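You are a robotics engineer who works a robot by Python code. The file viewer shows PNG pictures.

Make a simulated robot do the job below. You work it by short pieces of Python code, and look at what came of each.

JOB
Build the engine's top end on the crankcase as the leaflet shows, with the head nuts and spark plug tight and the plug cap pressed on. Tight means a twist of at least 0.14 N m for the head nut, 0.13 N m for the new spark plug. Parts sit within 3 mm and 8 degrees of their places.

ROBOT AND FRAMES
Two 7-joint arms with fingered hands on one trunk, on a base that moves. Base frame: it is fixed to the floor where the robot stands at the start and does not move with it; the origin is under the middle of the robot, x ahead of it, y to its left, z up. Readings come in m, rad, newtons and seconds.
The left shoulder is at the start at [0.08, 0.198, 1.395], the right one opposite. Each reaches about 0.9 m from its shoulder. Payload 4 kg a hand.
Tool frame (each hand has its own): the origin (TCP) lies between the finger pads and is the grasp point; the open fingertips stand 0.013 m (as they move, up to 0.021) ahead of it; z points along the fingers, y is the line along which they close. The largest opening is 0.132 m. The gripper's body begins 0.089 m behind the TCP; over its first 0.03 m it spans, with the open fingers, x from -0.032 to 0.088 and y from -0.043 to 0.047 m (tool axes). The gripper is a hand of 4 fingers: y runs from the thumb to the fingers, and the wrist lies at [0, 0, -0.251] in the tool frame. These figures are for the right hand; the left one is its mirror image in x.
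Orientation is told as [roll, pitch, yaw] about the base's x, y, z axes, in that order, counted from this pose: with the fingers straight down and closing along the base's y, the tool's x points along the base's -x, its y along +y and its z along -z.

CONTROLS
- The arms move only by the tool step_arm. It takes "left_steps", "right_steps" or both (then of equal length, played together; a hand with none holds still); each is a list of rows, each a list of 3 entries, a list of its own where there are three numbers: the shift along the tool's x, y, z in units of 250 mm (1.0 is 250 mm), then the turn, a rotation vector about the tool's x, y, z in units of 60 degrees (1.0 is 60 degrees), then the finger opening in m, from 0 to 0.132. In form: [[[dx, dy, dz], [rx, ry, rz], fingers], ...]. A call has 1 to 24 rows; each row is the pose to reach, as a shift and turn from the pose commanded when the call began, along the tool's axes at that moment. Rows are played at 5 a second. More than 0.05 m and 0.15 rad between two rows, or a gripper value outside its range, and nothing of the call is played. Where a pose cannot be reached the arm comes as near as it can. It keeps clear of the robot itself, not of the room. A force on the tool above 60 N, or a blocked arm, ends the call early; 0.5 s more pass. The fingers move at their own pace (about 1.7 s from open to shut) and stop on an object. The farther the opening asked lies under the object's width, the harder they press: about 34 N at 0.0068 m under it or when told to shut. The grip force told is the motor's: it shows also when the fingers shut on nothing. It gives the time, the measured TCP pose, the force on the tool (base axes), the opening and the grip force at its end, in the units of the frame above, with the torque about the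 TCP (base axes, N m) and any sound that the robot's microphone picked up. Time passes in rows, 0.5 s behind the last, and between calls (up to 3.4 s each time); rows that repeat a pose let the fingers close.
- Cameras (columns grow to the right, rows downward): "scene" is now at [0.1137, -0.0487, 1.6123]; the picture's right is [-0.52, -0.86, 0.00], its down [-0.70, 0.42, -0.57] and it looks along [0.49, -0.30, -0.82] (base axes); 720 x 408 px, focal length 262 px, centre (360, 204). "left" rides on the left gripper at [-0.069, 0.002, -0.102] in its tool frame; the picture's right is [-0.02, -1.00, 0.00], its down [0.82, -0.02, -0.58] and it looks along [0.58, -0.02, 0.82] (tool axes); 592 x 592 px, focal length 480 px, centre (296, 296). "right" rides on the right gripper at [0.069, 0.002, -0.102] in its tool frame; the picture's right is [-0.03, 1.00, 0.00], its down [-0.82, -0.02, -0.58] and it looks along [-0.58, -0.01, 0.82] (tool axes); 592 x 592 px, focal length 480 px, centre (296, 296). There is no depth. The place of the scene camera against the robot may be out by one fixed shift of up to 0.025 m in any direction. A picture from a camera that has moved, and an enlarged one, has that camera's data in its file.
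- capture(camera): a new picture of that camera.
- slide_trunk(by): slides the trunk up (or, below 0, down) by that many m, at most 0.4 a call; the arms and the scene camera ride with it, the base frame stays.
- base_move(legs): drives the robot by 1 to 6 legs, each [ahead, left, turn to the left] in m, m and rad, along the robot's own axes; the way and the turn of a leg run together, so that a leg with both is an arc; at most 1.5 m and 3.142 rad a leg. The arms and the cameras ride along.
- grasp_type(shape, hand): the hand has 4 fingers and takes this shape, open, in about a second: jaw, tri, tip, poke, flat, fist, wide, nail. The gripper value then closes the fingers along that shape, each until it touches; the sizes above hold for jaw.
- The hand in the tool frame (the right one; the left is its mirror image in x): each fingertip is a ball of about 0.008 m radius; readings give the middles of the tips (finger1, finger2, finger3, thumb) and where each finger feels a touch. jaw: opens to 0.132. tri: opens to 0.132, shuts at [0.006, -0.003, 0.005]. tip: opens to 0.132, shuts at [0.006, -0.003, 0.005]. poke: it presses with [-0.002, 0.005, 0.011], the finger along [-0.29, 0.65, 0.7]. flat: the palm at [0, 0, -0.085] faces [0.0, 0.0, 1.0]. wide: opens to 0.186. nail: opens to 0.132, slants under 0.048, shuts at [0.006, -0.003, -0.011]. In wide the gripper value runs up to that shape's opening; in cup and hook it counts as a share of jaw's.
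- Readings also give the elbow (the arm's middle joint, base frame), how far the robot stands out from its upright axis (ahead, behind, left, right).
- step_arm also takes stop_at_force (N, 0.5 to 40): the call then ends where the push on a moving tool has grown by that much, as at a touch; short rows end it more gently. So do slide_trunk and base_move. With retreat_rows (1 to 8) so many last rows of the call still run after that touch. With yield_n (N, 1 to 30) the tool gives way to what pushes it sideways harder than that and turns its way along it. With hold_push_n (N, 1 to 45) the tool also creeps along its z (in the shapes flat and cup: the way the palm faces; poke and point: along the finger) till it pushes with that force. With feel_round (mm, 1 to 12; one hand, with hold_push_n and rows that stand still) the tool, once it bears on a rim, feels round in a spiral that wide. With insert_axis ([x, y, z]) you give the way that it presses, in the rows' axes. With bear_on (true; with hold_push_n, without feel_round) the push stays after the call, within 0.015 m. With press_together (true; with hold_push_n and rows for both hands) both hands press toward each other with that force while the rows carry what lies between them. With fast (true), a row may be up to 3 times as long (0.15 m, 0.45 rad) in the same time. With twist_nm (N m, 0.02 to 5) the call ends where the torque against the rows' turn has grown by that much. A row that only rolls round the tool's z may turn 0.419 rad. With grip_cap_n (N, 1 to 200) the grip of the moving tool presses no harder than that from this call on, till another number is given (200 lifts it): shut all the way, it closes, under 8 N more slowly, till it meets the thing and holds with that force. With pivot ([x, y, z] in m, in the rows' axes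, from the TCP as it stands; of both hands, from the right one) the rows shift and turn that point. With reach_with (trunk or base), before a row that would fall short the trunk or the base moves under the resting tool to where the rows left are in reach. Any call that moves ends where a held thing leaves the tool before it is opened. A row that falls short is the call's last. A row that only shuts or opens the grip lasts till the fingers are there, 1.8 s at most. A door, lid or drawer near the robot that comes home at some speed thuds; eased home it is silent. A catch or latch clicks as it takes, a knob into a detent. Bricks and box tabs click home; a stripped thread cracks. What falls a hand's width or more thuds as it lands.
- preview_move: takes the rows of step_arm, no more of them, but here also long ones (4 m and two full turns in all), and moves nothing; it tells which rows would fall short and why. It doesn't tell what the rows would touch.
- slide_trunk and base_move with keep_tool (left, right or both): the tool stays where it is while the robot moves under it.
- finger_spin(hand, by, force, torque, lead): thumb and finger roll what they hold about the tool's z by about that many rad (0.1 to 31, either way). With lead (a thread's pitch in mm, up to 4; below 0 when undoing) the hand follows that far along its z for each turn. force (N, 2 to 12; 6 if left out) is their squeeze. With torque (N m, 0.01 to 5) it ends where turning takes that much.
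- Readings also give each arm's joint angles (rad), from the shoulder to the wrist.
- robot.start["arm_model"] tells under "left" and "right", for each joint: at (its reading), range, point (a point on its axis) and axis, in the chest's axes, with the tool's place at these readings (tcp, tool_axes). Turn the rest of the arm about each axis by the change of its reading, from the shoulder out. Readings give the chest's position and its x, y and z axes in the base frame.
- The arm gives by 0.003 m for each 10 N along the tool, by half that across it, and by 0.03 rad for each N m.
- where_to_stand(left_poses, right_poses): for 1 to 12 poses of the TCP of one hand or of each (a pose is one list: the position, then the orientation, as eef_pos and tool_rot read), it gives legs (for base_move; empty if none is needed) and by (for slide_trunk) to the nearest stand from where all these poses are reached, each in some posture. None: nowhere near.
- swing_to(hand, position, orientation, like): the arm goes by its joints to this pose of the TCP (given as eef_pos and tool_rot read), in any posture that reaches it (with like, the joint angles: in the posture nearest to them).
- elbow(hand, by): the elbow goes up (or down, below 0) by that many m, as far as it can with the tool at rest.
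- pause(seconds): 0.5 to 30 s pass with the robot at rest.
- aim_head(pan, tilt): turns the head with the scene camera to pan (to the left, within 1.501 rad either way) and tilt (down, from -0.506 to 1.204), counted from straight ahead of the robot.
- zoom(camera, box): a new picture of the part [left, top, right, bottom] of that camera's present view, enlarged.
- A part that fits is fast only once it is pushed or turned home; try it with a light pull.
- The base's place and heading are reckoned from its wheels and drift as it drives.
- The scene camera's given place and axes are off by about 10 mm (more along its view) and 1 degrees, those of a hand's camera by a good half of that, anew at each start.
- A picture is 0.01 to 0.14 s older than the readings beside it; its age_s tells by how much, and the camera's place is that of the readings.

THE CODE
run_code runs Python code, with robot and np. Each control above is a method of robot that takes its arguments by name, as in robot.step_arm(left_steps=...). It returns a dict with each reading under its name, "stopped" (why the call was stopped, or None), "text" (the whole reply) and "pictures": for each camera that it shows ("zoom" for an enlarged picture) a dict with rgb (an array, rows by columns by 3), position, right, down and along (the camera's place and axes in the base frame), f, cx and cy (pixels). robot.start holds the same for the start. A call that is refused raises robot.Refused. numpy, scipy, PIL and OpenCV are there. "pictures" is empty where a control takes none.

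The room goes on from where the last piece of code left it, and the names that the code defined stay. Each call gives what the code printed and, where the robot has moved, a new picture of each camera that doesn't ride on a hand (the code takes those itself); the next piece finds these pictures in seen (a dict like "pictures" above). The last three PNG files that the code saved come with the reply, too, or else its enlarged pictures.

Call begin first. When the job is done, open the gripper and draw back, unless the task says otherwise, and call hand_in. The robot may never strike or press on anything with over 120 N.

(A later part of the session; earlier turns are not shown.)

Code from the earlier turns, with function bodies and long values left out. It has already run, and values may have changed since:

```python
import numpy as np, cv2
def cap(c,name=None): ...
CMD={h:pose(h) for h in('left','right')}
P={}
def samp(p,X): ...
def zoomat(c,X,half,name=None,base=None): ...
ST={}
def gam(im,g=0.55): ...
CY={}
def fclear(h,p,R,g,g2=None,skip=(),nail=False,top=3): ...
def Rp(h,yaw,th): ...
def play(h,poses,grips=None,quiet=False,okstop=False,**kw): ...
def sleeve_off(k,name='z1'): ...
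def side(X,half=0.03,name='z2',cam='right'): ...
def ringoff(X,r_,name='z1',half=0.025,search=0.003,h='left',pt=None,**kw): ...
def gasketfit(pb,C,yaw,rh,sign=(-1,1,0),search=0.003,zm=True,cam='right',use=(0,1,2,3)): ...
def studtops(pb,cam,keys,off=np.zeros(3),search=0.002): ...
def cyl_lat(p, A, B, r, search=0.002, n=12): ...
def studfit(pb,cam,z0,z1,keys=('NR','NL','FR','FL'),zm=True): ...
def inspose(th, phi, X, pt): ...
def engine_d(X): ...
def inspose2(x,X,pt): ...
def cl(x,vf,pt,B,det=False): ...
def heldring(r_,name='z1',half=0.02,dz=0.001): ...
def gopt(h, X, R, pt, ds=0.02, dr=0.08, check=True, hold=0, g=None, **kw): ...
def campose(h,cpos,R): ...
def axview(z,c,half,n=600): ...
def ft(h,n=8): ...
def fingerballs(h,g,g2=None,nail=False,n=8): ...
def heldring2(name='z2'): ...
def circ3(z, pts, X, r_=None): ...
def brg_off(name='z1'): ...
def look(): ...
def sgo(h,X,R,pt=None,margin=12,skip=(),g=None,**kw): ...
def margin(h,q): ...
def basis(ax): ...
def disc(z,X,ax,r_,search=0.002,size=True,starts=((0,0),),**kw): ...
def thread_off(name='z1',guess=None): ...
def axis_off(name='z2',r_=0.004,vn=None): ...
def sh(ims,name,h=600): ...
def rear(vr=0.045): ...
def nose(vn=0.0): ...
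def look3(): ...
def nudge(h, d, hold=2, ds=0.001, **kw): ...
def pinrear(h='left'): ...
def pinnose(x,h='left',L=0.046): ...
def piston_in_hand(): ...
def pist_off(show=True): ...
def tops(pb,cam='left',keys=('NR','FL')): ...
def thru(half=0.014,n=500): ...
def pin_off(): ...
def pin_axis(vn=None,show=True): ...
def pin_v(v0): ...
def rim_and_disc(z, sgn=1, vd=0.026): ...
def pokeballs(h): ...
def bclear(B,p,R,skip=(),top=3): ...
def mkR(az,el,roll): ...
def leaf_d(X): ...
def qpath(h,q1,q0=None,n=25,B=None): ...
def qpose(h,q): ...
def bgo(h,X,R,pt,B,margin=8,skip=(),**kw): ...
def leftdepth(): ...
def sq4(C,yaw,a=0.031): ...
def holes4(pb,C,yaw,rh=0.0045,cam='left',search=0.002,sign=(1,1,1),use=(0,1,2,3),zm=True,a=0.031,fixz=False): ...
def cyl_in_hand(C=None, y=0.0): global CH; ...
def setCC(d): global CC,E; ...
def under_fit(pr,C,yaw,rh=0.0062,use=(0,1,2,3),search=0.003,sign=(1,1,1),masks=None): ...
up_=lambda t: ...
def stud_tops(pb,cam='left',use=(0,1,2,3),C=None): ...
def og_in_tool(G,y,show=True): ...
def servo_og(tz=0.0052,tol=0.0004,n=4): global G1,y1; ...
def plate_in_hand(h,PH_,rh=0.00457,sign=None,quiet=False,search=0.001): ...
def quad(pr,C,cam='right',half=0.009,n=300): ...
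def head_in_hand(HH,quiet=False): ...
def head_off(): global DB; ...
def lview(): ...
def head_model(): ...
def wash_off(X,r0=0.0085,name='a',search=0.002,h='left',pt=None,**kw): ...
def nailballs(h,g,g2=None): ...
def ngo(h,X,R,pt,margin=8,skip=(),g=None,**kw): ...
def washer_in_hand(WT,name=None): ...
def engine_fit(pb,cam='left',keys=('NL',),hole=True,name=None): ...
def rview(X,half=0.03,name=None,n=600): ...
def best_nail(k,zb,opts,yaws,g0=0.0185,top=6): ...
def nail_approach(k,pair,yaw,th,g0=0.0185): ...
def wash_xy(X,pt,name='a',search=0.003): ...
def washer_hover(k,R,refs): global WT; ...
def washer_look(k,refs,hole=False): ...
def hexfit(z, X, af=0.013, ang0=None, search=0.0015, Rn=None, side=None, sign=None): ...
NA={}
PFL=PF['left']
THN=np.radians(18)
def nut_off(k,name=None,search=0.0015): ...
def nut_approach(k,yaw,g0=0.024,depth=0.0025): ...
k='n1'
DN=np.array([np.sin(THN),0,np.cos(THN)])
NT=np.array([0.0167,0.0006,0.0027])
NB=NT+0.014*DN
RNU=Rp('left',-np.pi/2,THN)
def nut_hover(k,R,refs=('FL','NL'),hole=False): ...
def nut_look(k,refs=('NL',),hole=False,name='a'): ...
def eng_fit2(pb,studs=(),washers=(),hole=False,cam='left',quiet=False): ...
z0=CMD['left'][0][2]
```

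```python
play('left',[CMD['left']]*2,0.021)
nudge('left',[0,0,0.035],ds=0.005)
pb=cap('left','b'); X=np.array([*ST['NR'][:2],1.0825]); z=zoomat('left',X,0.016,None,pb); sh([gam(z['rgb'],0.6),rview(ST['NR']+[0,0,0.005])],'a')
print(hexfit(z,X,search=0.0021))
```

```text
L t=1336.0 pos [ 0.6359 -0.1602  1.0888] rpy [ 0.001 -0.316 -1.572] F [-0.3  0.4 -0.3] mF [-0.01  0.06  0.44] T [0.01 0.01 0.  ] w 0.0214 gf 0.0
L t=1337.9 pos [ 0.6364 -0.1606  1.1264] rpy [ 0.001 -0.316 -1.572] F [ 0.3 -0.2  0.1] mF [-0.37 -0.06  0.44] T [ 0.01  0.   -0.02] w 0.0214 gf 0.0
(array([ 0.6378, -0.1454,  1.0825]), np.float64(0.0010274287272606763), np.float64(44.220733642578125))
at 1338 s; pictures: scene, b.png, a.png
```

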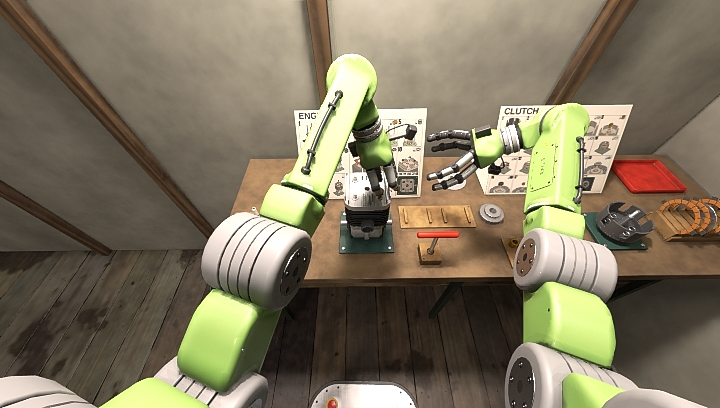

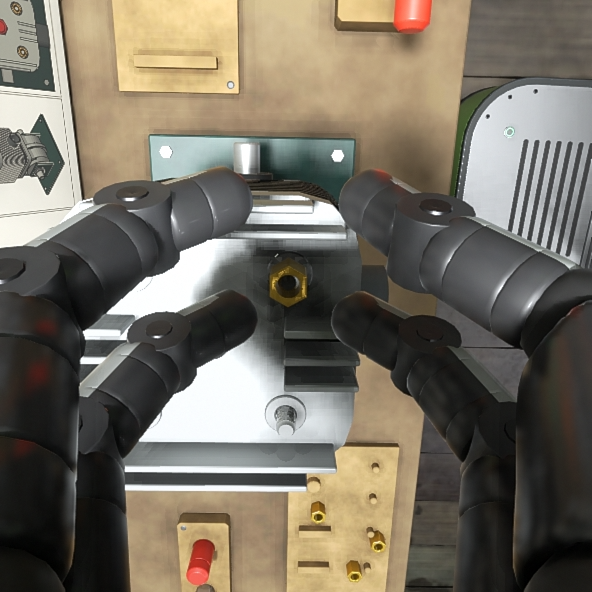

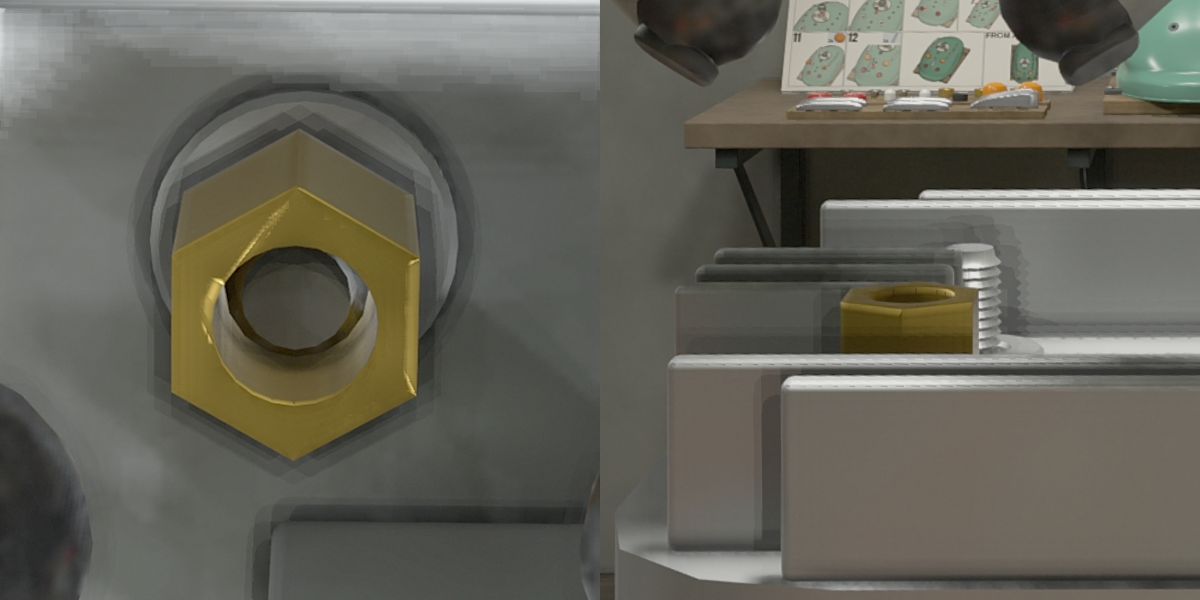

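```python
ref_nr0=rview(ST['NR']+[0,0,0.005])
CY['nutNR']=(ST['NR'][0],ST['NR'][1],0.0075,0.8,1.083)
sgo('left',np.array([0.64,0.07,1.125]),RNU,PFL,margin=10)
sgo('left',np.array([0.60,0.17,1.0]),RNU,PFL,margin=10)
sgo('left',np.array([0.585,0.185,0.94]),RNU,PFL,margin=10,g=0.09,hold=4)
pb=cap('left','b')
for k in ('n2','n3','n4'):
    z=zoomat('left',P[k],0.016,None,pb); c,a,s=hexfit(z,P[k],search=0.0021); NA[k]=a; print(k,c.round(4),'%.1f'%np.degrees(a),'%.1f'%s)
def best_nut(k,zc=0.8693,g0=0.022):
    out=[]
    for j in (0,1,2):
        for dv in (-14,-7,0,7,14):
            yaw=NA[k]-np.pi/2-np.pi/3*j+np.radians(dv)
            if not -2.9<yaw<-0.6: continue
            R=Rp('left',yaw,THN); p=np.array([*P[k][:2],zc])-R@PFL
            c=min(fclear('left',p,R,g,g2,skip=(k,'board'),top=1)[0] for g,g2 in((g0,g0),(0.013,0.013),(0.009,0.0)))
            out.append((c,round(np.degrees(yaw)),dv))
    return sorted(out,reverse=True)[:6]
for k in ('n2','n3','n4'): print(k,best_nut(k))
```

```text
L t=1340.5 pos [0.6401 0.0544 1.1341] rpy [ 0.001 -0.318 -1.572] F [-0.1 -0.5 -0.6]  T [ 0.    0.   -0.01] w 0.0214 gf 0.1
L t=1342.3 pos [0.6004 0.1537 1.0094] rpy [ 0.002 -0.313 -1.572] F [-0.3 -0.4 -0.3]  T [0. 0. 0.] w 0.0214 gf 0.2
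L t=1343.8 pos [0.5848 0.1706 0.9506] rpy [ 0.002 -0.313 -1.572] F [-0.9  0.2  0.7] mF [ 0.15  0.06 -0.38] T [-0.02 -0.    0.01] w 0.0879 gf 0.1
n2 [0.5704 0.2168 0.871 ] 24.7 47.7
n3 [0.549  0.1792 0.871 ] 47.2 47.7
n4 [0.6088 0.1431 0.8709] 53.3 57.1
n2 [((-0.4, 'n3'), -132, -7), ((-0.8, 'peg2'), -51, 14), ((-0.8, 'n3'), -139, -14), ((-1.0, 'peg2'), -125, 0), ((-1.6, 'peg2'), -118, 7), ((-1.8, 'peg2'), -58, 7)]
n3 [((4.2, 'n2'), -57, -14), ((2.2, 'n2'), -50, -7), ((1.3, 'peg3'), -89, 14), ((1.0, 'n2'), -43, 0), ((0.6, 'n2'), -36, 7), ((-0.2, 'peg3'), -96, 7)]
n4 [((8.1, 'peg6'), -83, 14), ((8.1, 'peg6'), -111, -14), ((8.0, 'peg6'), -90, 7), ((8.0, 'peg6'), -97, 0), ((8.0, 'peg6'), -104, -7), ((2.6, 'bar3'), -51, -14)]
at 1344 s; pictures: scene, b.png
```

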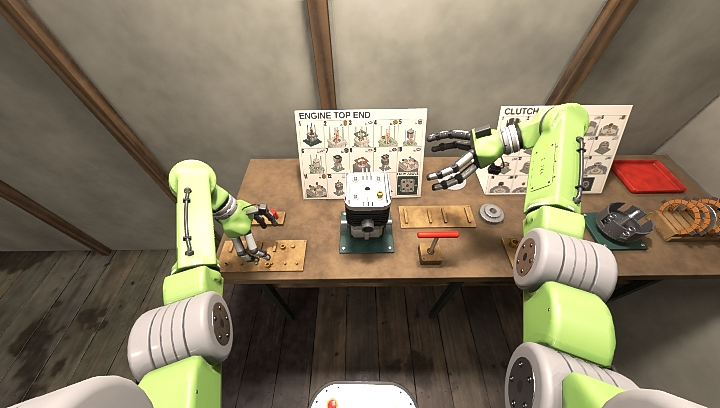

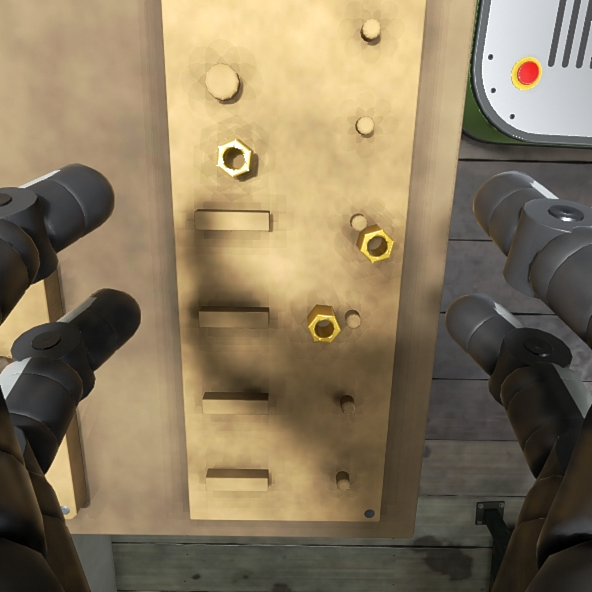

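```python
def nut_grab(k,up=0.0):
    global NT,NB
    if up: nudge('left',[0,0,up],hold=1,quiet=True)
    play('left',[CMD['left']]*3,0.0,grip_cap_n=9)
    nudge('left',[0,0,0.03],ds=0.006,hold=2)
    pb=cap('left'); tp,tR=pb['tool']; z=zoomat('left',tp+tR@PFL,0.016,'b',pb)
    X=tp+tR@PFL+[0,0,0.0025]; a0=np.arctan2(tR[1,1],tR[0,1])%(np.pi/3)
    c,a,s=hexfit(z,X,ang0=a0); x=tR.T@(c-tp); print('in tool',(x*1e3).round(2),'twist %.1f'%((np.degrees(a-a0)+30)%60-30),'sc %.0f'%s)
    NT=x; NB=NT+0.014*DN; CY.pop(k,None)
k='n4'; P[k]=np.array([0.6087,0.1431,0.871]); R,d=nut_approach(k,np.radians(-97),depth=0.0017)
assert np.hypot(d[0],d[1])<0.0012
nut_grab(k)
```

```text
L t=1344.7 pos [0.607  0.1285 0.9417] rpy [-0.008 -0.309 -1.684] F [-0.8 -0.6  0. ]  T [ 0.01  0.03 -0.01] w 0.0528 gf 0.1
L t=1346.5 pos [0.6066 0.1274 0.9023] rpy [ 0.008 -0.318 -1.699] F [ 0.2  0.6 -0.1] mF [-0.14 -0.05 -0.29] T [0.01 0.01 0.01] w 0.0232 gf 0.1
n4 [0.6087 0.1447 0.871 ] ang 51.9 sc 57 off [ -0.2    2.08 -21.37]
n4 [0.6085 0.1442 0.871 ] ang 51.0 sc 54 off [ 0.23  0.83 -8.72]
L t=1349.3 pos [0.6072 0.1282 0.8792] rpy [ 0.008 -0.318 -1.699] F [-0.6  0.5 -0.1] mF [0.08 0.1  0.02] T [ 0.    0.   -0.02] w 0.0232 gf 0.0
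n4 [0.6088 0.1444 0.871 ] ang 51.7 sc 52 off [-0.05  0.45  1.85]
L t=1351.0 pos [0.6071 0.1282 0.8792] rpy [ 0.008 -0.318 -1.699] F [-0.3  0.3 -0.3] mF [ 0.06 -0.18 -0.07] T [ 0.02  0.03 -0.02] w 0.0021 gf 8.9
   | left_touch: [-, [0.0182, 0.0083, 0.0049], [0.0183, -0.0043, 0.0052], -]
L t=1352.5 pos [0.6066 0.1296 0.9101] rpy [ 0.008 -0.318 -1.699] F [ 0.6 -0.2  0.5] mF [ 0.07 -0.27 -0.31] T [0.   0.   0.01] w 0.0024 gf 9.3
   | left_touch: [-, [0.0187, 0.0082, 0.005], [0.0187, -0.0047, 0.0051], -]
in tool [16.58 -0.56  2.83] twist 6.3 sc 40
at 1353 s; pictures: scene, a.png, b.png
```

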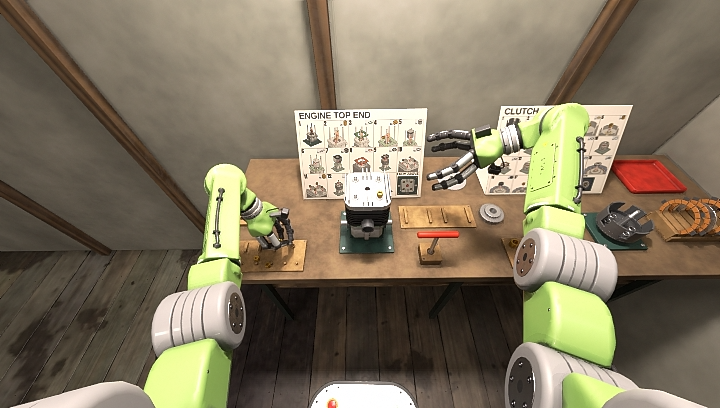

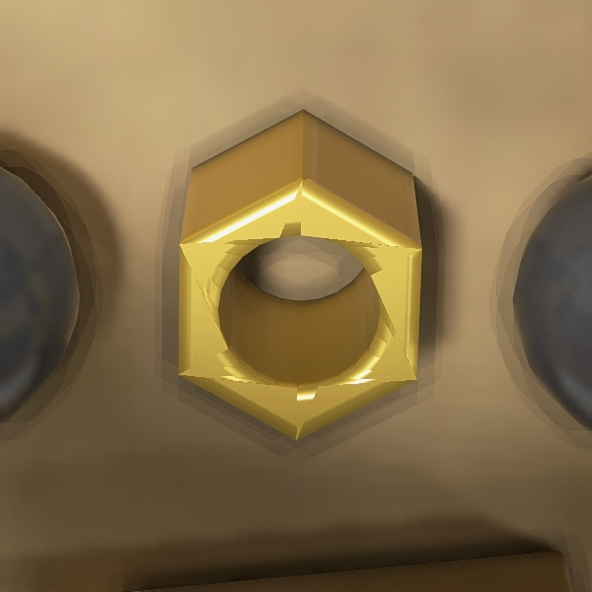

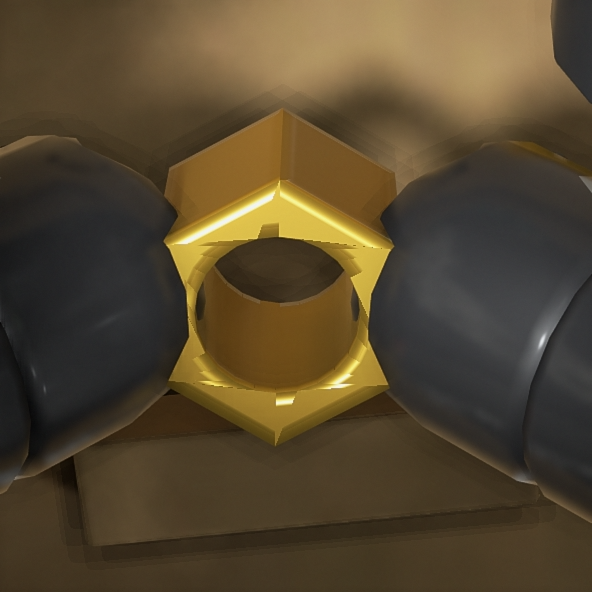

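```python
def nut_in_hand(name='b'):
    global NT,NB
    pb=cap('left'); tp,tR=pb['tool']; z=zoomat('left',tp+tR@PFL,0.016,name,pb)
    X=tp+tR@PFL+[0,0,0.0025]; a0=np.arctan2(tR[1,1],tR[0,1]); s=np.linspace(-0.25,0.25,7)*0.0075
    def sc(x):
        a=a0+x[2]+np.array([1,2,4,5])*np.pi/3; n=np.stack([np.cos(a),np.sin(a),0*a],1); t=np.stack([-np.sin(a),np.cos(a),0*a],1)
        Q=np.array([x[0],x[1],0])+n[:,None,:]*0.0065+t[:,None,:]*s[None,:,None]
        v=np.sqrt(np.linalg.norm((samp(z,X+Q+n[:,None,:]*0.0002)-samp(z,X+Q-n[:,None,:]*0.0002)).mean(1),axis=1)).sum()
        a=a0+np.pi/2+np.r_[np.linspace(-0.8,0.8,7),np.pi+np.linspace(-0.8,0.8,7)]; n=np.stack([np.cos(a),np.sin(a),0*a],1); Q=np.array([x[0],x[1],0])+n*0.00435
        return v+2*np.sqrt(np.linalg.norm(samp(z,(X+Q+n*0.0002)[None])-samp(z,(X+Q-n*0.0002)[None]),axis=2)).mean()
    g=np.arange(-0.002,0.00201,0.00015); b=max((sc([dx,dy,da]),dx,dy,da) for dx in g for dy in g for da in np.radians([-6,-3,0,3,6]))
    c=X+[b[1],b[2],0]; NT=tR.T@(c-tp); NB=NT+0.014*DN; print('in tool',(NT*1e3).round(2),'twist %.0f sc %.0f'%(np.degrees(b[3]),b[0]))
nut_in_hand()
def nut_hover(k,R,refs=('NL',),hole=False):
    sgo('left',np.array([0.61,0.17,0.98]),R,NB,margin=10)
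    sgo('left',np.array([0.63,0.13,1.03]),R,NB,margin=10)
    sgo('left',np.array([0.64,0.07,1.115]),R,NB,margin=10)
    sgo('left',ST[k]+[0,0,0.035],R,NB,margin=8,ds=0.025)
    sgo('left',ST[k]+[0,0,0.012],R,NB,margin=4,ds=0.008,hold=2)
    nut_in_hand(None); cap('left','b'); d=nut_look(k,refs,hole)
    assert np.hypot(d[0],d[1])<0.004 and -0.016<d[2]<-0.008
    nudge('left',[d[0],d[1],d[2]+0.004],ds=0.002,hold=2,stop_at_force=2.5)
    return nut_look(k,refs,hole)
assert abs(NT[1]-0.001)<0.0006
k='FR'; d=nut_hover(k,RNU,('FL',))
```

```text
in tool [17.43  1.    2.56] twist -6 sc 53
L t=1353.8 pos [0.608  0.1541 1.0016] rpy [-0.001 -0.315 -1.564] F [-0.3  0.3 -0.3]  T [-0.01 -0.02 -0.01] w 0.0024 gf 8.7
   | left_touch: [-, [0.0179, 0.0084, 0.0049], [0.0182, -0.006, 0.0047], -]
L t=1354.9 pos [0.6287 0.1142 1.0518] rpy [-0.002 -0.315 -1.572] F [-0.8  0.4  0. ]  T [ 0.02 -0.03  0.  ] w 0.0024 gf 9.0
   | left_touch: [-, [0.0185, 0.0084, 0.0049], [0.0185, -0.0041, 0.005], -]
L t=1356.3 pos [0.6406 0.0526 1.1372] rpy [-0.    -0.315 -1.572] F [-0.5 -0.1 -1. ]  T [ 0.   -0.02  0.01] w 0.0024 gf 9.2
   | left_touch: [-, [0.0187, 0.0077, 0.0051], [0.0182, -0.0053, 0.0046], -]
L t=1358.7 pos [ 0.6972 -0.1644  1.1338] rpy [-0.002 -0.315 -1.572] F [ 0.4 -0.2  0.3]  T [-0.02  0.01 -0.04] w 0.0024 gf 8.7
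   | left_touch: [-, [0.0177, 0.0075, 0.0049], [0.0177, -0.0053, 0.0047], -]
L t=1360.7 pos [ 0.6967 -0.1616  1.1119] rpy [-0.002 -0.311 -1.566] F [0.1 0.1 0.3] mF [-0.09  0.24 -0.08] T [-0.01  0.03  0.  ] w 0.0024 gf 9.0
   | left_touch: [-, [0.0175, 0.008, 0.0048], [0.0176, -0.005, 0.0044], -]
in tool [17.47  1.15  2.54] twist 0 sc 41
engine off [-1.3   0.62  0.38] res 0.87 [('FL', 2.98, 0.012), ('wFR', 0.009)] [array([-0.97,  0.95]), array([-1.6 ,  0.69])]
to go [  0.12  -1.34 -12.45]
L t=1362.3 pos [ 0.6996 -0.1618  1.103 ] rpy [ 0.003 -0.309 -1.568] F [ 0.3 -0.  -0.4] mF [-0.02  0.36 -0.44] T [-0.01 -0.    0.02] w 0.0024 gf 9.2
   | left_touch: [-, [0.018, 0.008, 0.0062], [0.0183, -0.0055, 0.0049], -]
engine off [0.5  0.85 0.41] res 0.98 [('FL', 2.98, 0.014), ('wFR', 0.005)] [array([0.86, 1.22]), array([0.18, 0.93])]
to go [-0.51 -0.39 -3.46]
at 1362 s; pictures: scene, b.png, a.png
```

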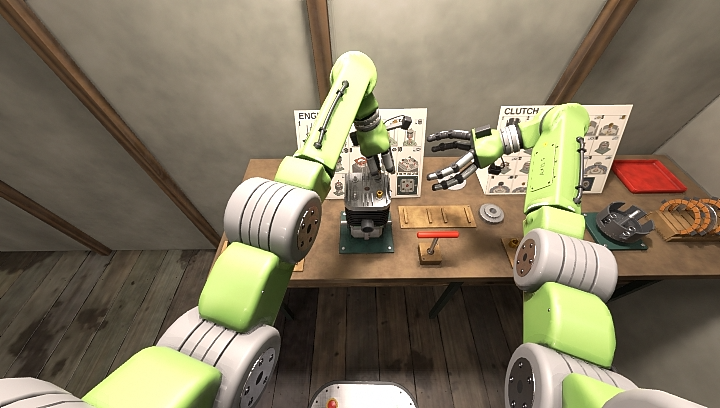

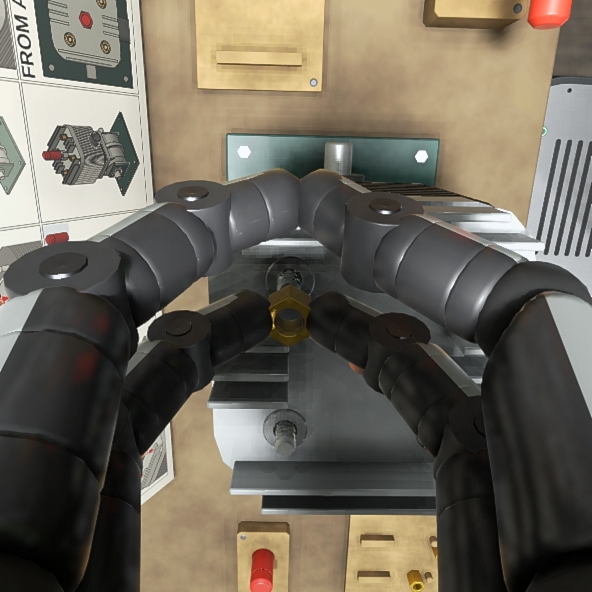

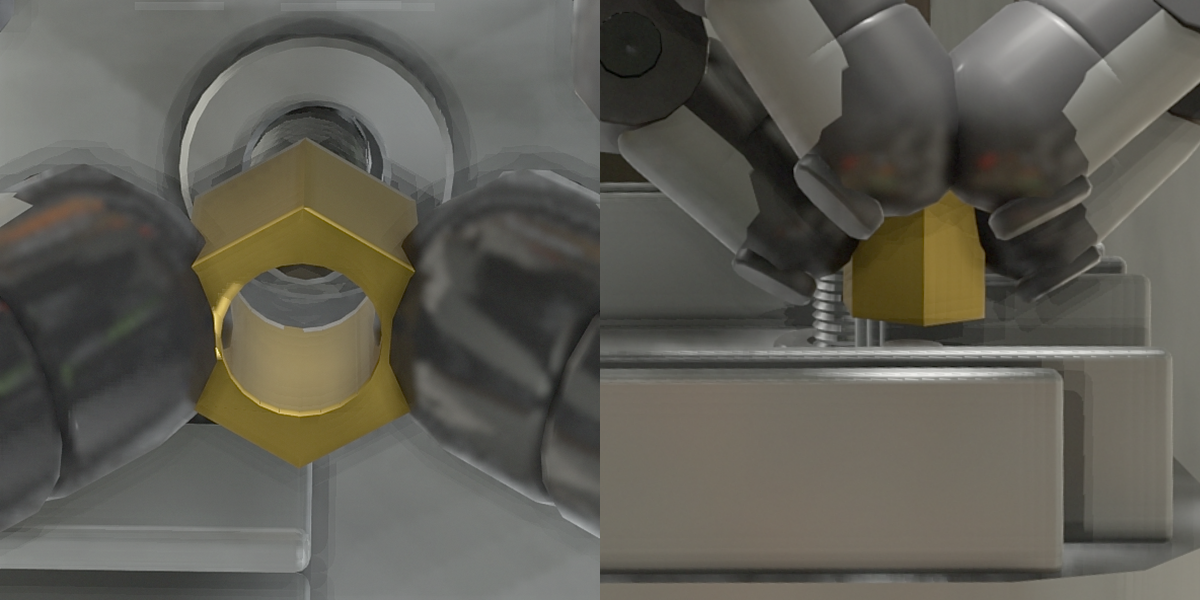

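```python
nudge('left',[-0.0005,-0.0001,0],hold=1,quiet=True)
z0=CMD['left'][0][2]
r=nudge('left',[0,0,-0.0105],ds=0.0006,hold=1,stop_at_force=3)
print('went',(CMD['left'][0][2]-z0)*1e3)
d=nut_look(k,('FL',))
```

```text
L t=1366.8 pos [ 0.6988 -0.1633  1.0938] rpy [ 0.003 -0.311 -1.568] F [0.3 0.5 0.4]  T [-0.01  0.03 -0.01] w 0.0024 gf 9.0
   | left_touch: [-, [0.0186, 0.0078, 0.0062], [0.0173, -0.005, 0.0038], -]
went -10.499999999999954
engine off [ 0.49 -0.58  1.4 ] res 0.41 [('FL', 2.99, 0.011), ('wFR', 0.019)] [array([0.61, 0.72]), array([ 0.39, -0.25])]
to go [ 0.09 -0.95  7.18]
at 1367 s; pictures: scene, a.png
```

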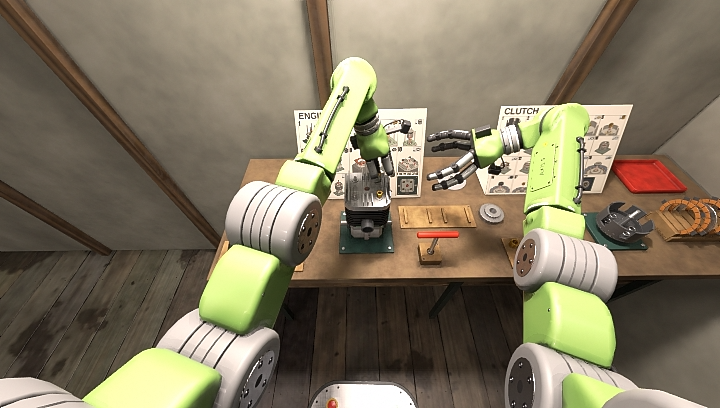

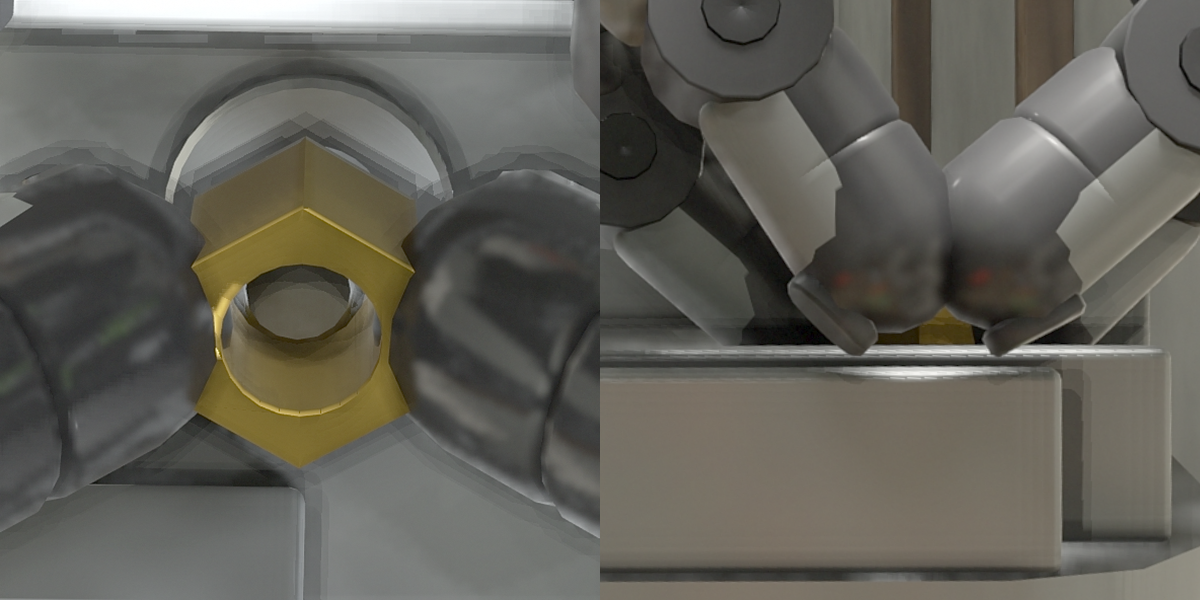

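```python
def nut_release(k):
    play('left',[CMD['left']]*2,0.021)
    nudge('left',[0,0,0.035],ds=0.005)
    pb=cap('left','b'); X=np.array([*ST[k][:2],1.0825]); z=zoomat('left',X,0.016,None,pb); sh([gam(z['rgb'],0.6),rview(ST[k]+[0,0,0.005])],'a')
    CY['nut'+k]=(ST[k][0],ST[k][1],0.0075,0.8,1.083)
r=nudge('left',[0,-0.0002,-0.0022],ds=0.0005,hold=1,stop_at_force=3)
nut_release(k)
```

```text
L t=1368.2 pos [ 0.6992 -0.1621  1.0915] rpy [ 0.005 -0.311 -1.568] F [ 0.8 -2.6  0.2]  T [-0.01 -0.06  0.01] w 0.0022 gf 8.9
   | left_touch: [-, [0.0174, 0.0077, 0.0056], [0.0178, -0.005, 0.0058], -]
L t=1369.5 pos [ 0.6998 -0.1617  1.0904] rpy [ 0.003 -0.309 -1.568] F [-0.5 -0.8  0.3] mF [ 0.64 -0.79  0.65] T [-0.01 -0.05 -0.01] w 0.0212 gf 0.1
L t=1371.4 pos [ 0.6999 -0.1636  1.1248] rpy [ 0.003 -0.309 -1.568] F [-0.3 -1.1  0.2] mF [ 0.15 -0.32 -0.15] T [-0.03  0.05  0.  ] w 0.0213 gf 0.1
at 1371 s; pictures: scene, b.png, a.png
```

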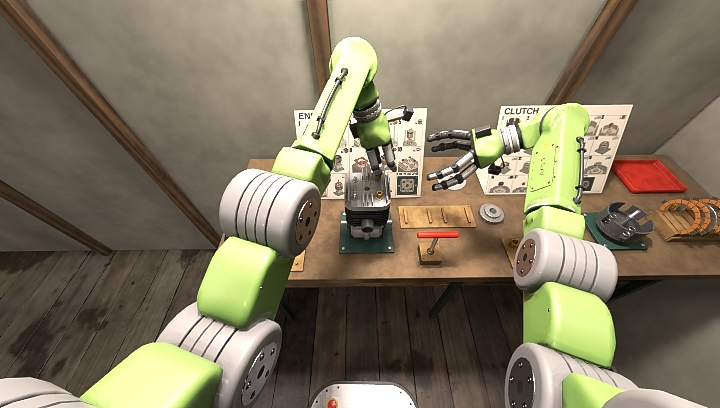

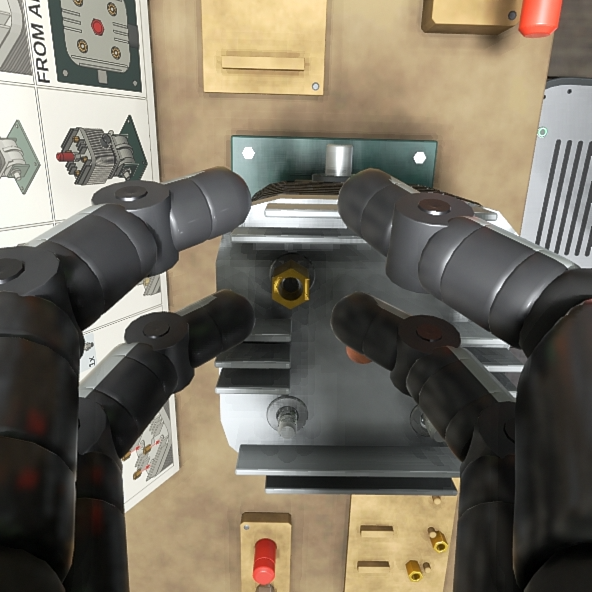

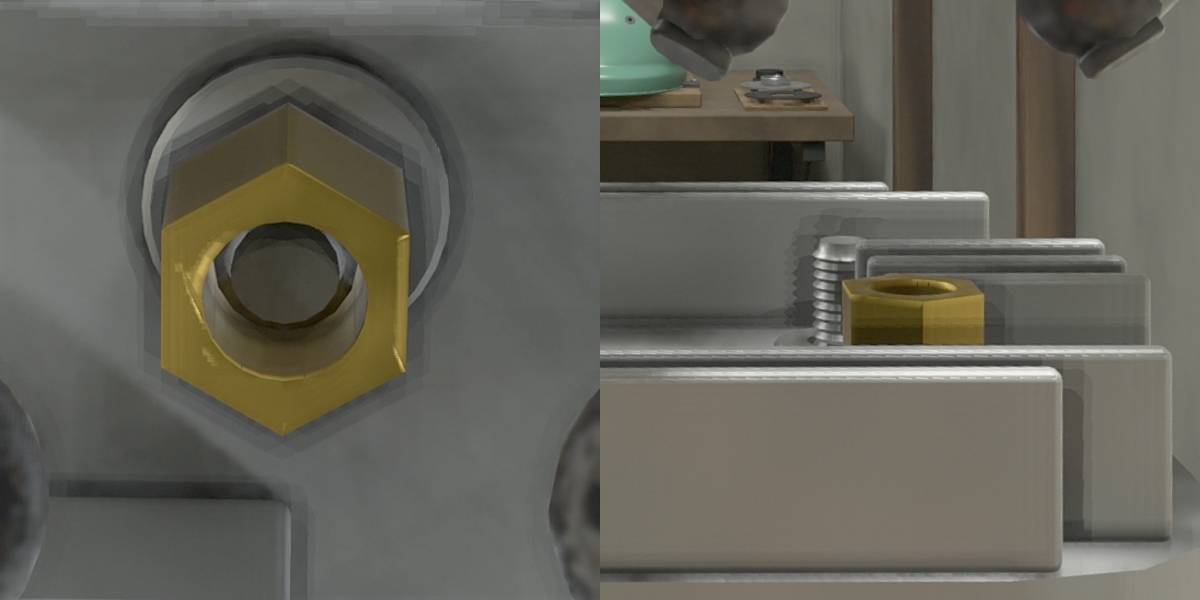

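```python
sgo('left',np.array([0.64,0.07,1.125]),RNU,PFL,margin=10)
sgo('left',np.array([0.59,0.17,1.0]),RNU,PFL,margin=10)
k='n3'; P[k]=np.array([0.5488,0.1788,0.871]); R,d=nut_approach(k,np.radians(-51),g0=0.022,depth=0.0017)
```

```text
L t=1374.2 pos [0.6393 0.0551 1.1365] rpy [ 0.    -0.315 -1.574] F [0.7 0.4 0.2]  T [0.01 0.02 0.03] w 0.0213 gf 0.0
L t=1375.9 pos [0.5901 0.1563 1.0078] rpy [ 0.003 -0.319 -1.574] F [ 0.3  0.7 -0.1]  T [-0.01  0.02  0.  ] w 0.0213 gf 0.1
L t=1377.9 pos [0.5581 0.1657 0.9435] rpy [-0.006 -0.31  -0.884] F [ 0.  -0.5 -0.1]  T [-0.    0.02 -0.03] w 0.0222 gf 0.1
L t=1379.4 pos [0.5582 0.1671 0.9011] rpy [ 0.001 -0.314 -0.887] F [ 0.1 -0.1  0.1] mF [ 0.03 -0.02 -0.19] T [ 0.03  0.02 -0.01] w 0.0222 gf 0.0
n3 [0.5482 0.1791 0.871 ] ang 47.3 sc 44 off [ -0.07  -0.2  -20.13]
n3 [0.5492 0.1786 0.871 ] ang 48.3 sc 40 off [ 0.16  0.31 -9.24]
L t=1382.1 pos [0.5598 0.1663 0.8811] rpy [ 0.001 -0.314 -0.887] F [-0.2 -0.3  0.2] mF [-0.32  0.23  0.04] T [-0.01 -0.02  0.04] w 0.0222 gf 0.0
n3 [0.5497 0.178  0.871 ] ang 47.6 sc 38 off [-0.04 -0.49  0.28]
at 1382 s; pictures: scene, a.png, b.png
```

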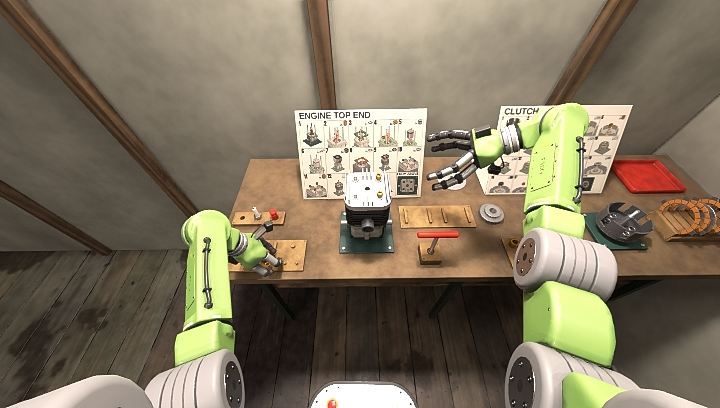

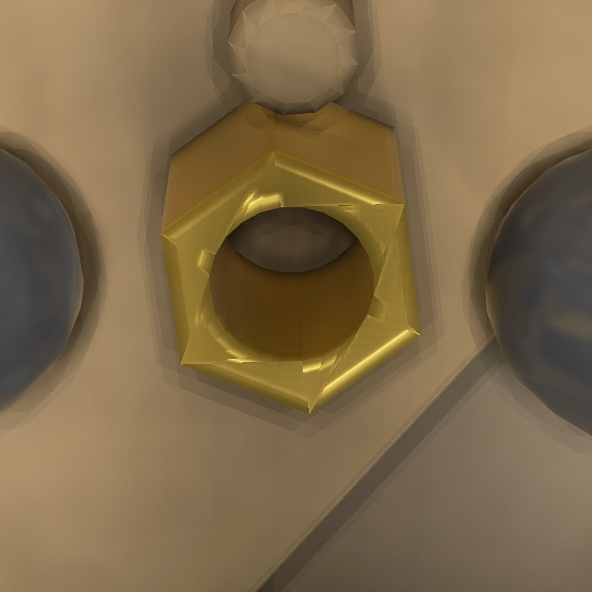

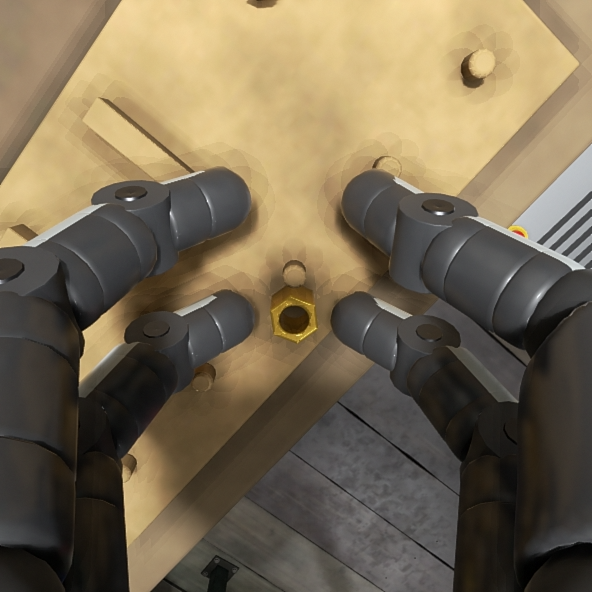

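```python
def nut_grab(k,up=0.0):
    if up: nudge('left',[0,0,up],hold=1,quiet=True)
    play('left',[CMD['left']]*3,0.0,grip_cap_n=9)
    nudge('left',[0,0,0.03],ds=0.006,hold=2)
    nut_in_hand('c'); CY.pop(k,None)
nut_grab(k,-0.0003)
k='FL'; d=nut_hover(k,RNU,())
```

```text
L t=1384.2 pos [0.5587 0.1663 0.8795] rpy [ 0.001 -0.314 -0.887] F [ 0.3 -0.1  0.3] mF [ 0.08 -0.06 -0.01] T [-0.02 -0.   -0.04] w 0.004 gf 9.0
   | left_touch: [-, [0.0173, 0.0067, 0.005], [0.019, -0.0061, 0.0053], -]
L t=1385.7 pos [0.5584 0.166  0.9087] rpy [ 0.002 -0.314 -0.887] F [-0.5  0.2 -0.6] mF [-0.18 -0.11  0.4 ] T [ 0.01 -0.01  0.02] w 0.0037 gf 9.4
   | left_touch: [-, [0.0177, 0.0072, 0.0045], [0.019, -0.0061, 0.0053], -]
in tool [17.32  0.99  2.59] twist 3 sc 40
L t=1387.5 pos [0.6097 0.1542 1.0024] rpy [-0.001 -0.309 -1.576] F [ 0.3 -0.  -0.8]  T [-0.01  0.04  0.01] w 0.0037 gf 9.2
   | left_touch: [-, [0.0182, 0.0073, 0.005], [0.0185, -0.0057, 0.0053], -]
L t=1388.7 pos [0.6296 0.1136 1.0519] rpy [ 0.    -0.317 -1.574] F [ 0.1 -0.6 -0.3]  T [-0.01  0.02 -0.03] w 0.0037 gf 8.1
   | left_touch: [-, [0.0182, 0.0073, 0.0045], [0.019, -0.0059, 0.0048], -]
L t=1390.1 pos [0.6383 0.0547 1.1375] rpy [ 0.002 -0.314 -1.565] F [-0.4  0.5  0. ]  T [ 0.04 -0.   -0.03] w 0.0037 gf 9.4
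   | left_touch: [-, [0.0188, 0.0069, 0.0048], [0.0194, -0.0064, 0.0051], -]
L t=1392.8 pos [ 0.697  -0.101   1.1353] rpy [ 0.006 -0.313 -1.576] F [ 0.6 -0.3 -0.5]  T [ 0.   -0.01  0.03] w 0.0036 gf 9.2
   | left_touch: [-, [0.0191, 0.0066, 0.0046], [0.0188, -0.0063, 0.0044], -]
L t=1394.3 pos [ 0.699  -0.0996  1.1101] rpy [-0.005 -0.311 -1.571] F [ 0.  -0.2  0.5] mF [ 0.27 -0.1   0.3 ] T [0.01 0.02 0.  ] w 0.0036 gf 9.1
   | left_touch: [-, [0.0181, 0.0077, 0.005], [0.0196, -0.0058, 0.0051], -]
in tool [17.33  0.69  2.58] twist 3 sc 34
engine off [0.29 1.06 0.  ] res 0.00 [('wFL', 0.005)] [array([0.29, 1.06])]
to go [  0.3   -0.42 -11.08]
L t=1395.6 pos [ 0.701  -0.1006  1.1019] rpy [-0.005 -0.311 -1.571] F [-0.6  0.3 -0.4] mF [-0.11  0.34  0.33] T [-0.01  0.01 -0.03] w 0.0036 gf 8.9
   | left_touch: [-, [0.0185, 0.0067, 0.0046], [0.0194, -0.006, 0.0049], -]
engine off [ 1.24  0.3  -0.  ] res 0.00 [('wFL', 0.004)] [array([1.24, 0.3 ])]
to go [-0.25 -0.5  -3.26]
at 1396 s; pictures: scene, c.png, b.png, a.png
```

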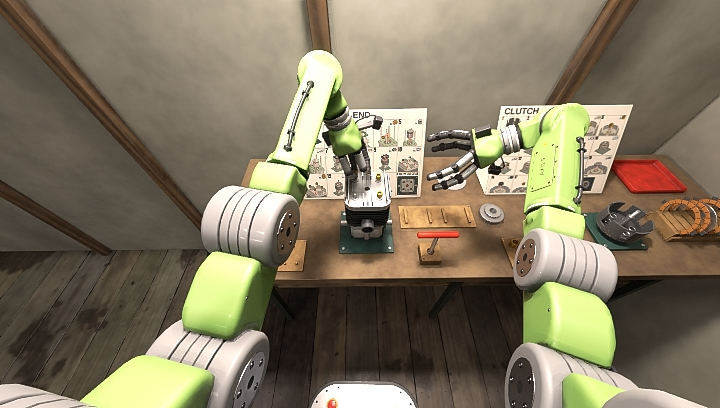

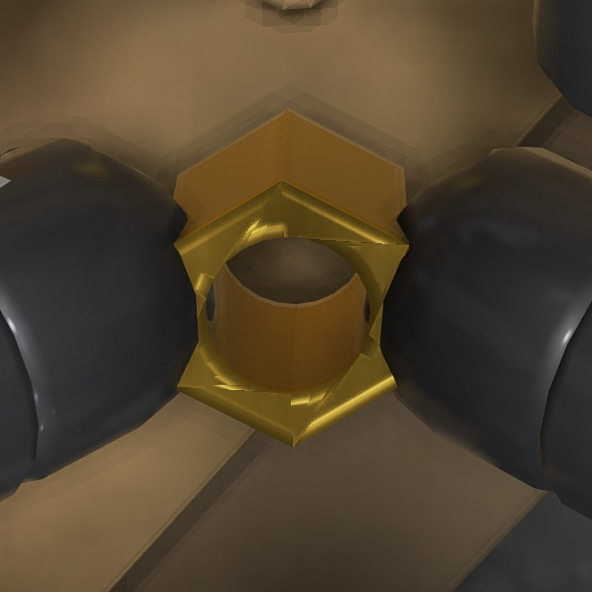

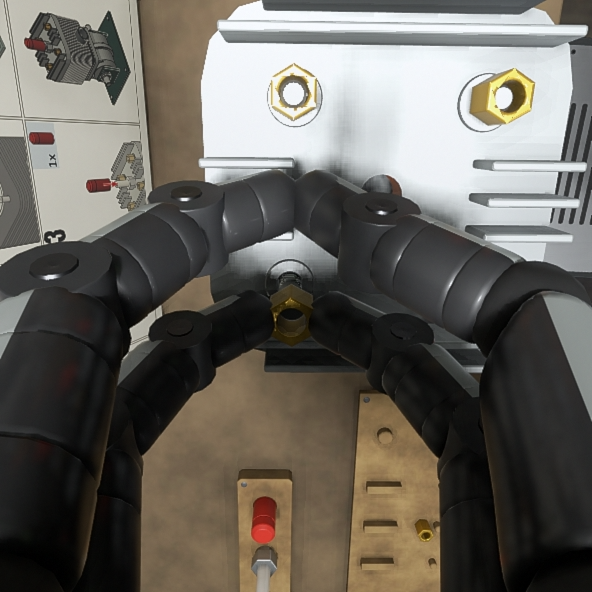

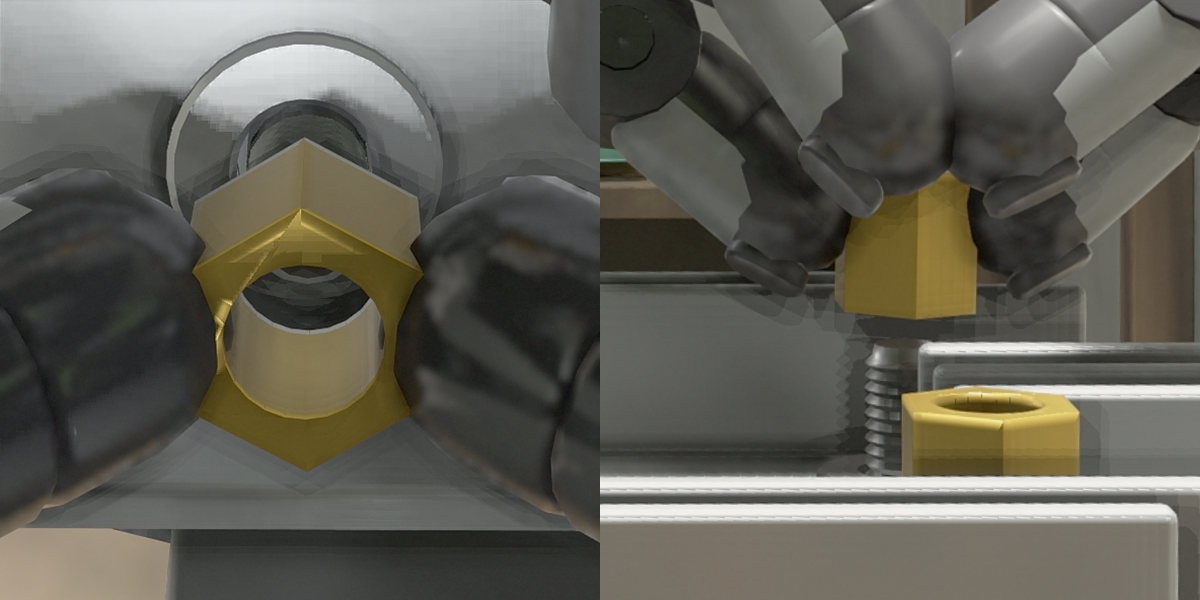

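```python
nudge('left',[-0.0001,-0.0003,0],hold=1,quiet=True)
z0=CMD['left'][0][2]
r=nudge('left',[0,0,-0.0088],ds=0.0006,hold=1,stop_at_force=3)
print('went',(CMD['left'][0][2]-z0)*1e3)
d=nut_look(k,())
```

```text
L t=1399.5 pos [ 0.7011 -0.1005  1.0942] rpy [-0.005 -0.311 -1.571] F [0.1 0.2 0.2]  T [ 0.    0.   -0.02] w 0.0036 gf 8.9
   | left_touch: [-, [0.0184, 0.0076, 0.0057], [0.019, -0.0062, 0.0058], -]
went -8.799999999999919
engine off [ 1.61  1.39 -0.  ] res 0.00 [('wFL', 0.005)] [array([1.61, 1.39])]
to go [0.13 0.73 5.  ]
at 1400 s; pictures: scene, a.png
```

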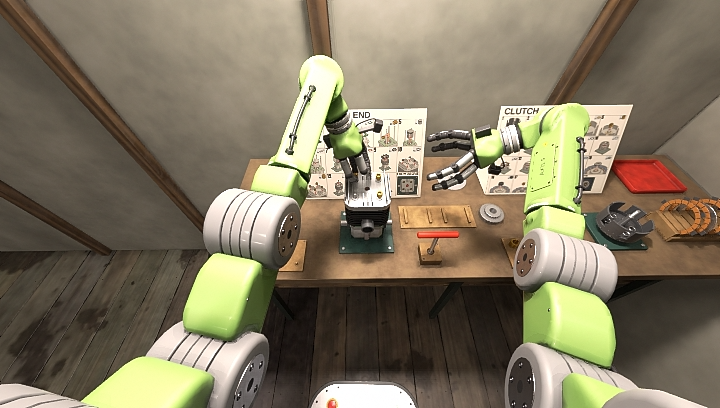

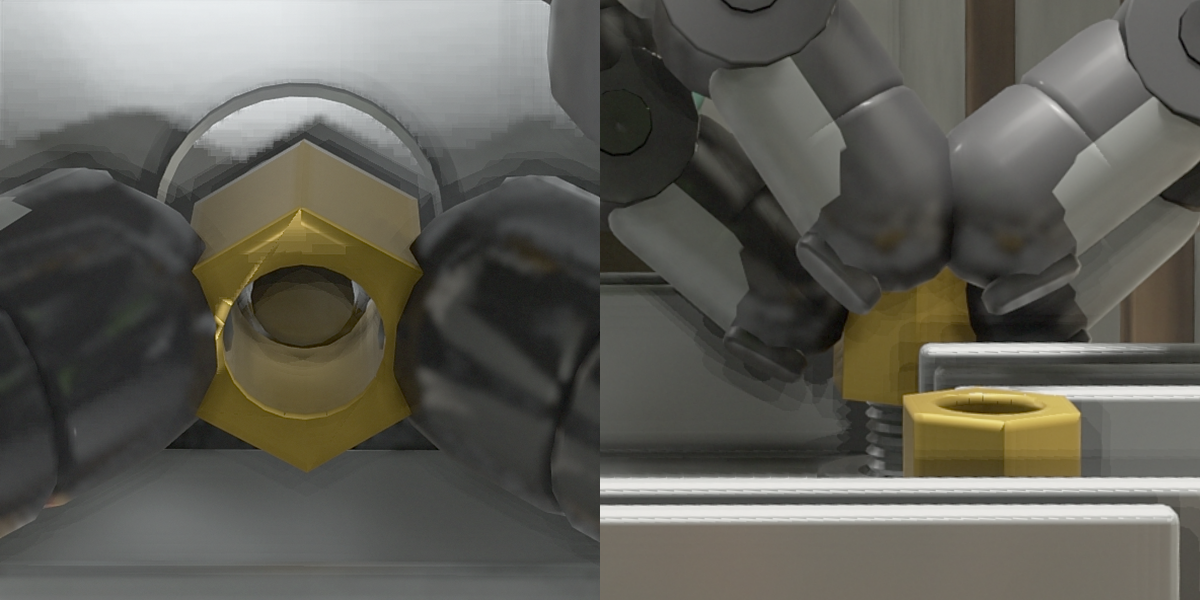

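```python
r=nudge('left',[0,0.0003,-0.0025],ds=0.0005,hold=1,stop_at_force=3)
nut_release(k)
```

```text
L t=1401.3 pos [ 0.7009 -0.1019  1.0921] rpy [-0.005 -0.311 -1.571] F [ 0.5  1.  -1.8]  T [-0.03 -0.05  0.  ] w 0.0036 gf 8.9
   | left_touch: [-, [0.0184, 0.0075, 0.0047], [0.0201, -0.0053, 0.005], -]
L t=1402.4 pos [ 0.7008 -0.1024  1.0926] rpy [-0.005 -0.311 -1.571] F [0.1 0.1 0.5] mF [ 0.3   0.65 -0.77] T [-0.01 -0.   -0.02] w 0.0218 gf 0.0
L t=1404.4 pos [ 0.7011 -0.1007  1.1271] rpy [-0.005 -0.311 -1.571] F [0.4 0.2 0.6] mF [ 0.05 -0.01 -0.12] T [-0.01 -0.01  0.  ] w 0.0217 gf 0.1
at 1404 s; pictures: scene, b.png, a.png
```

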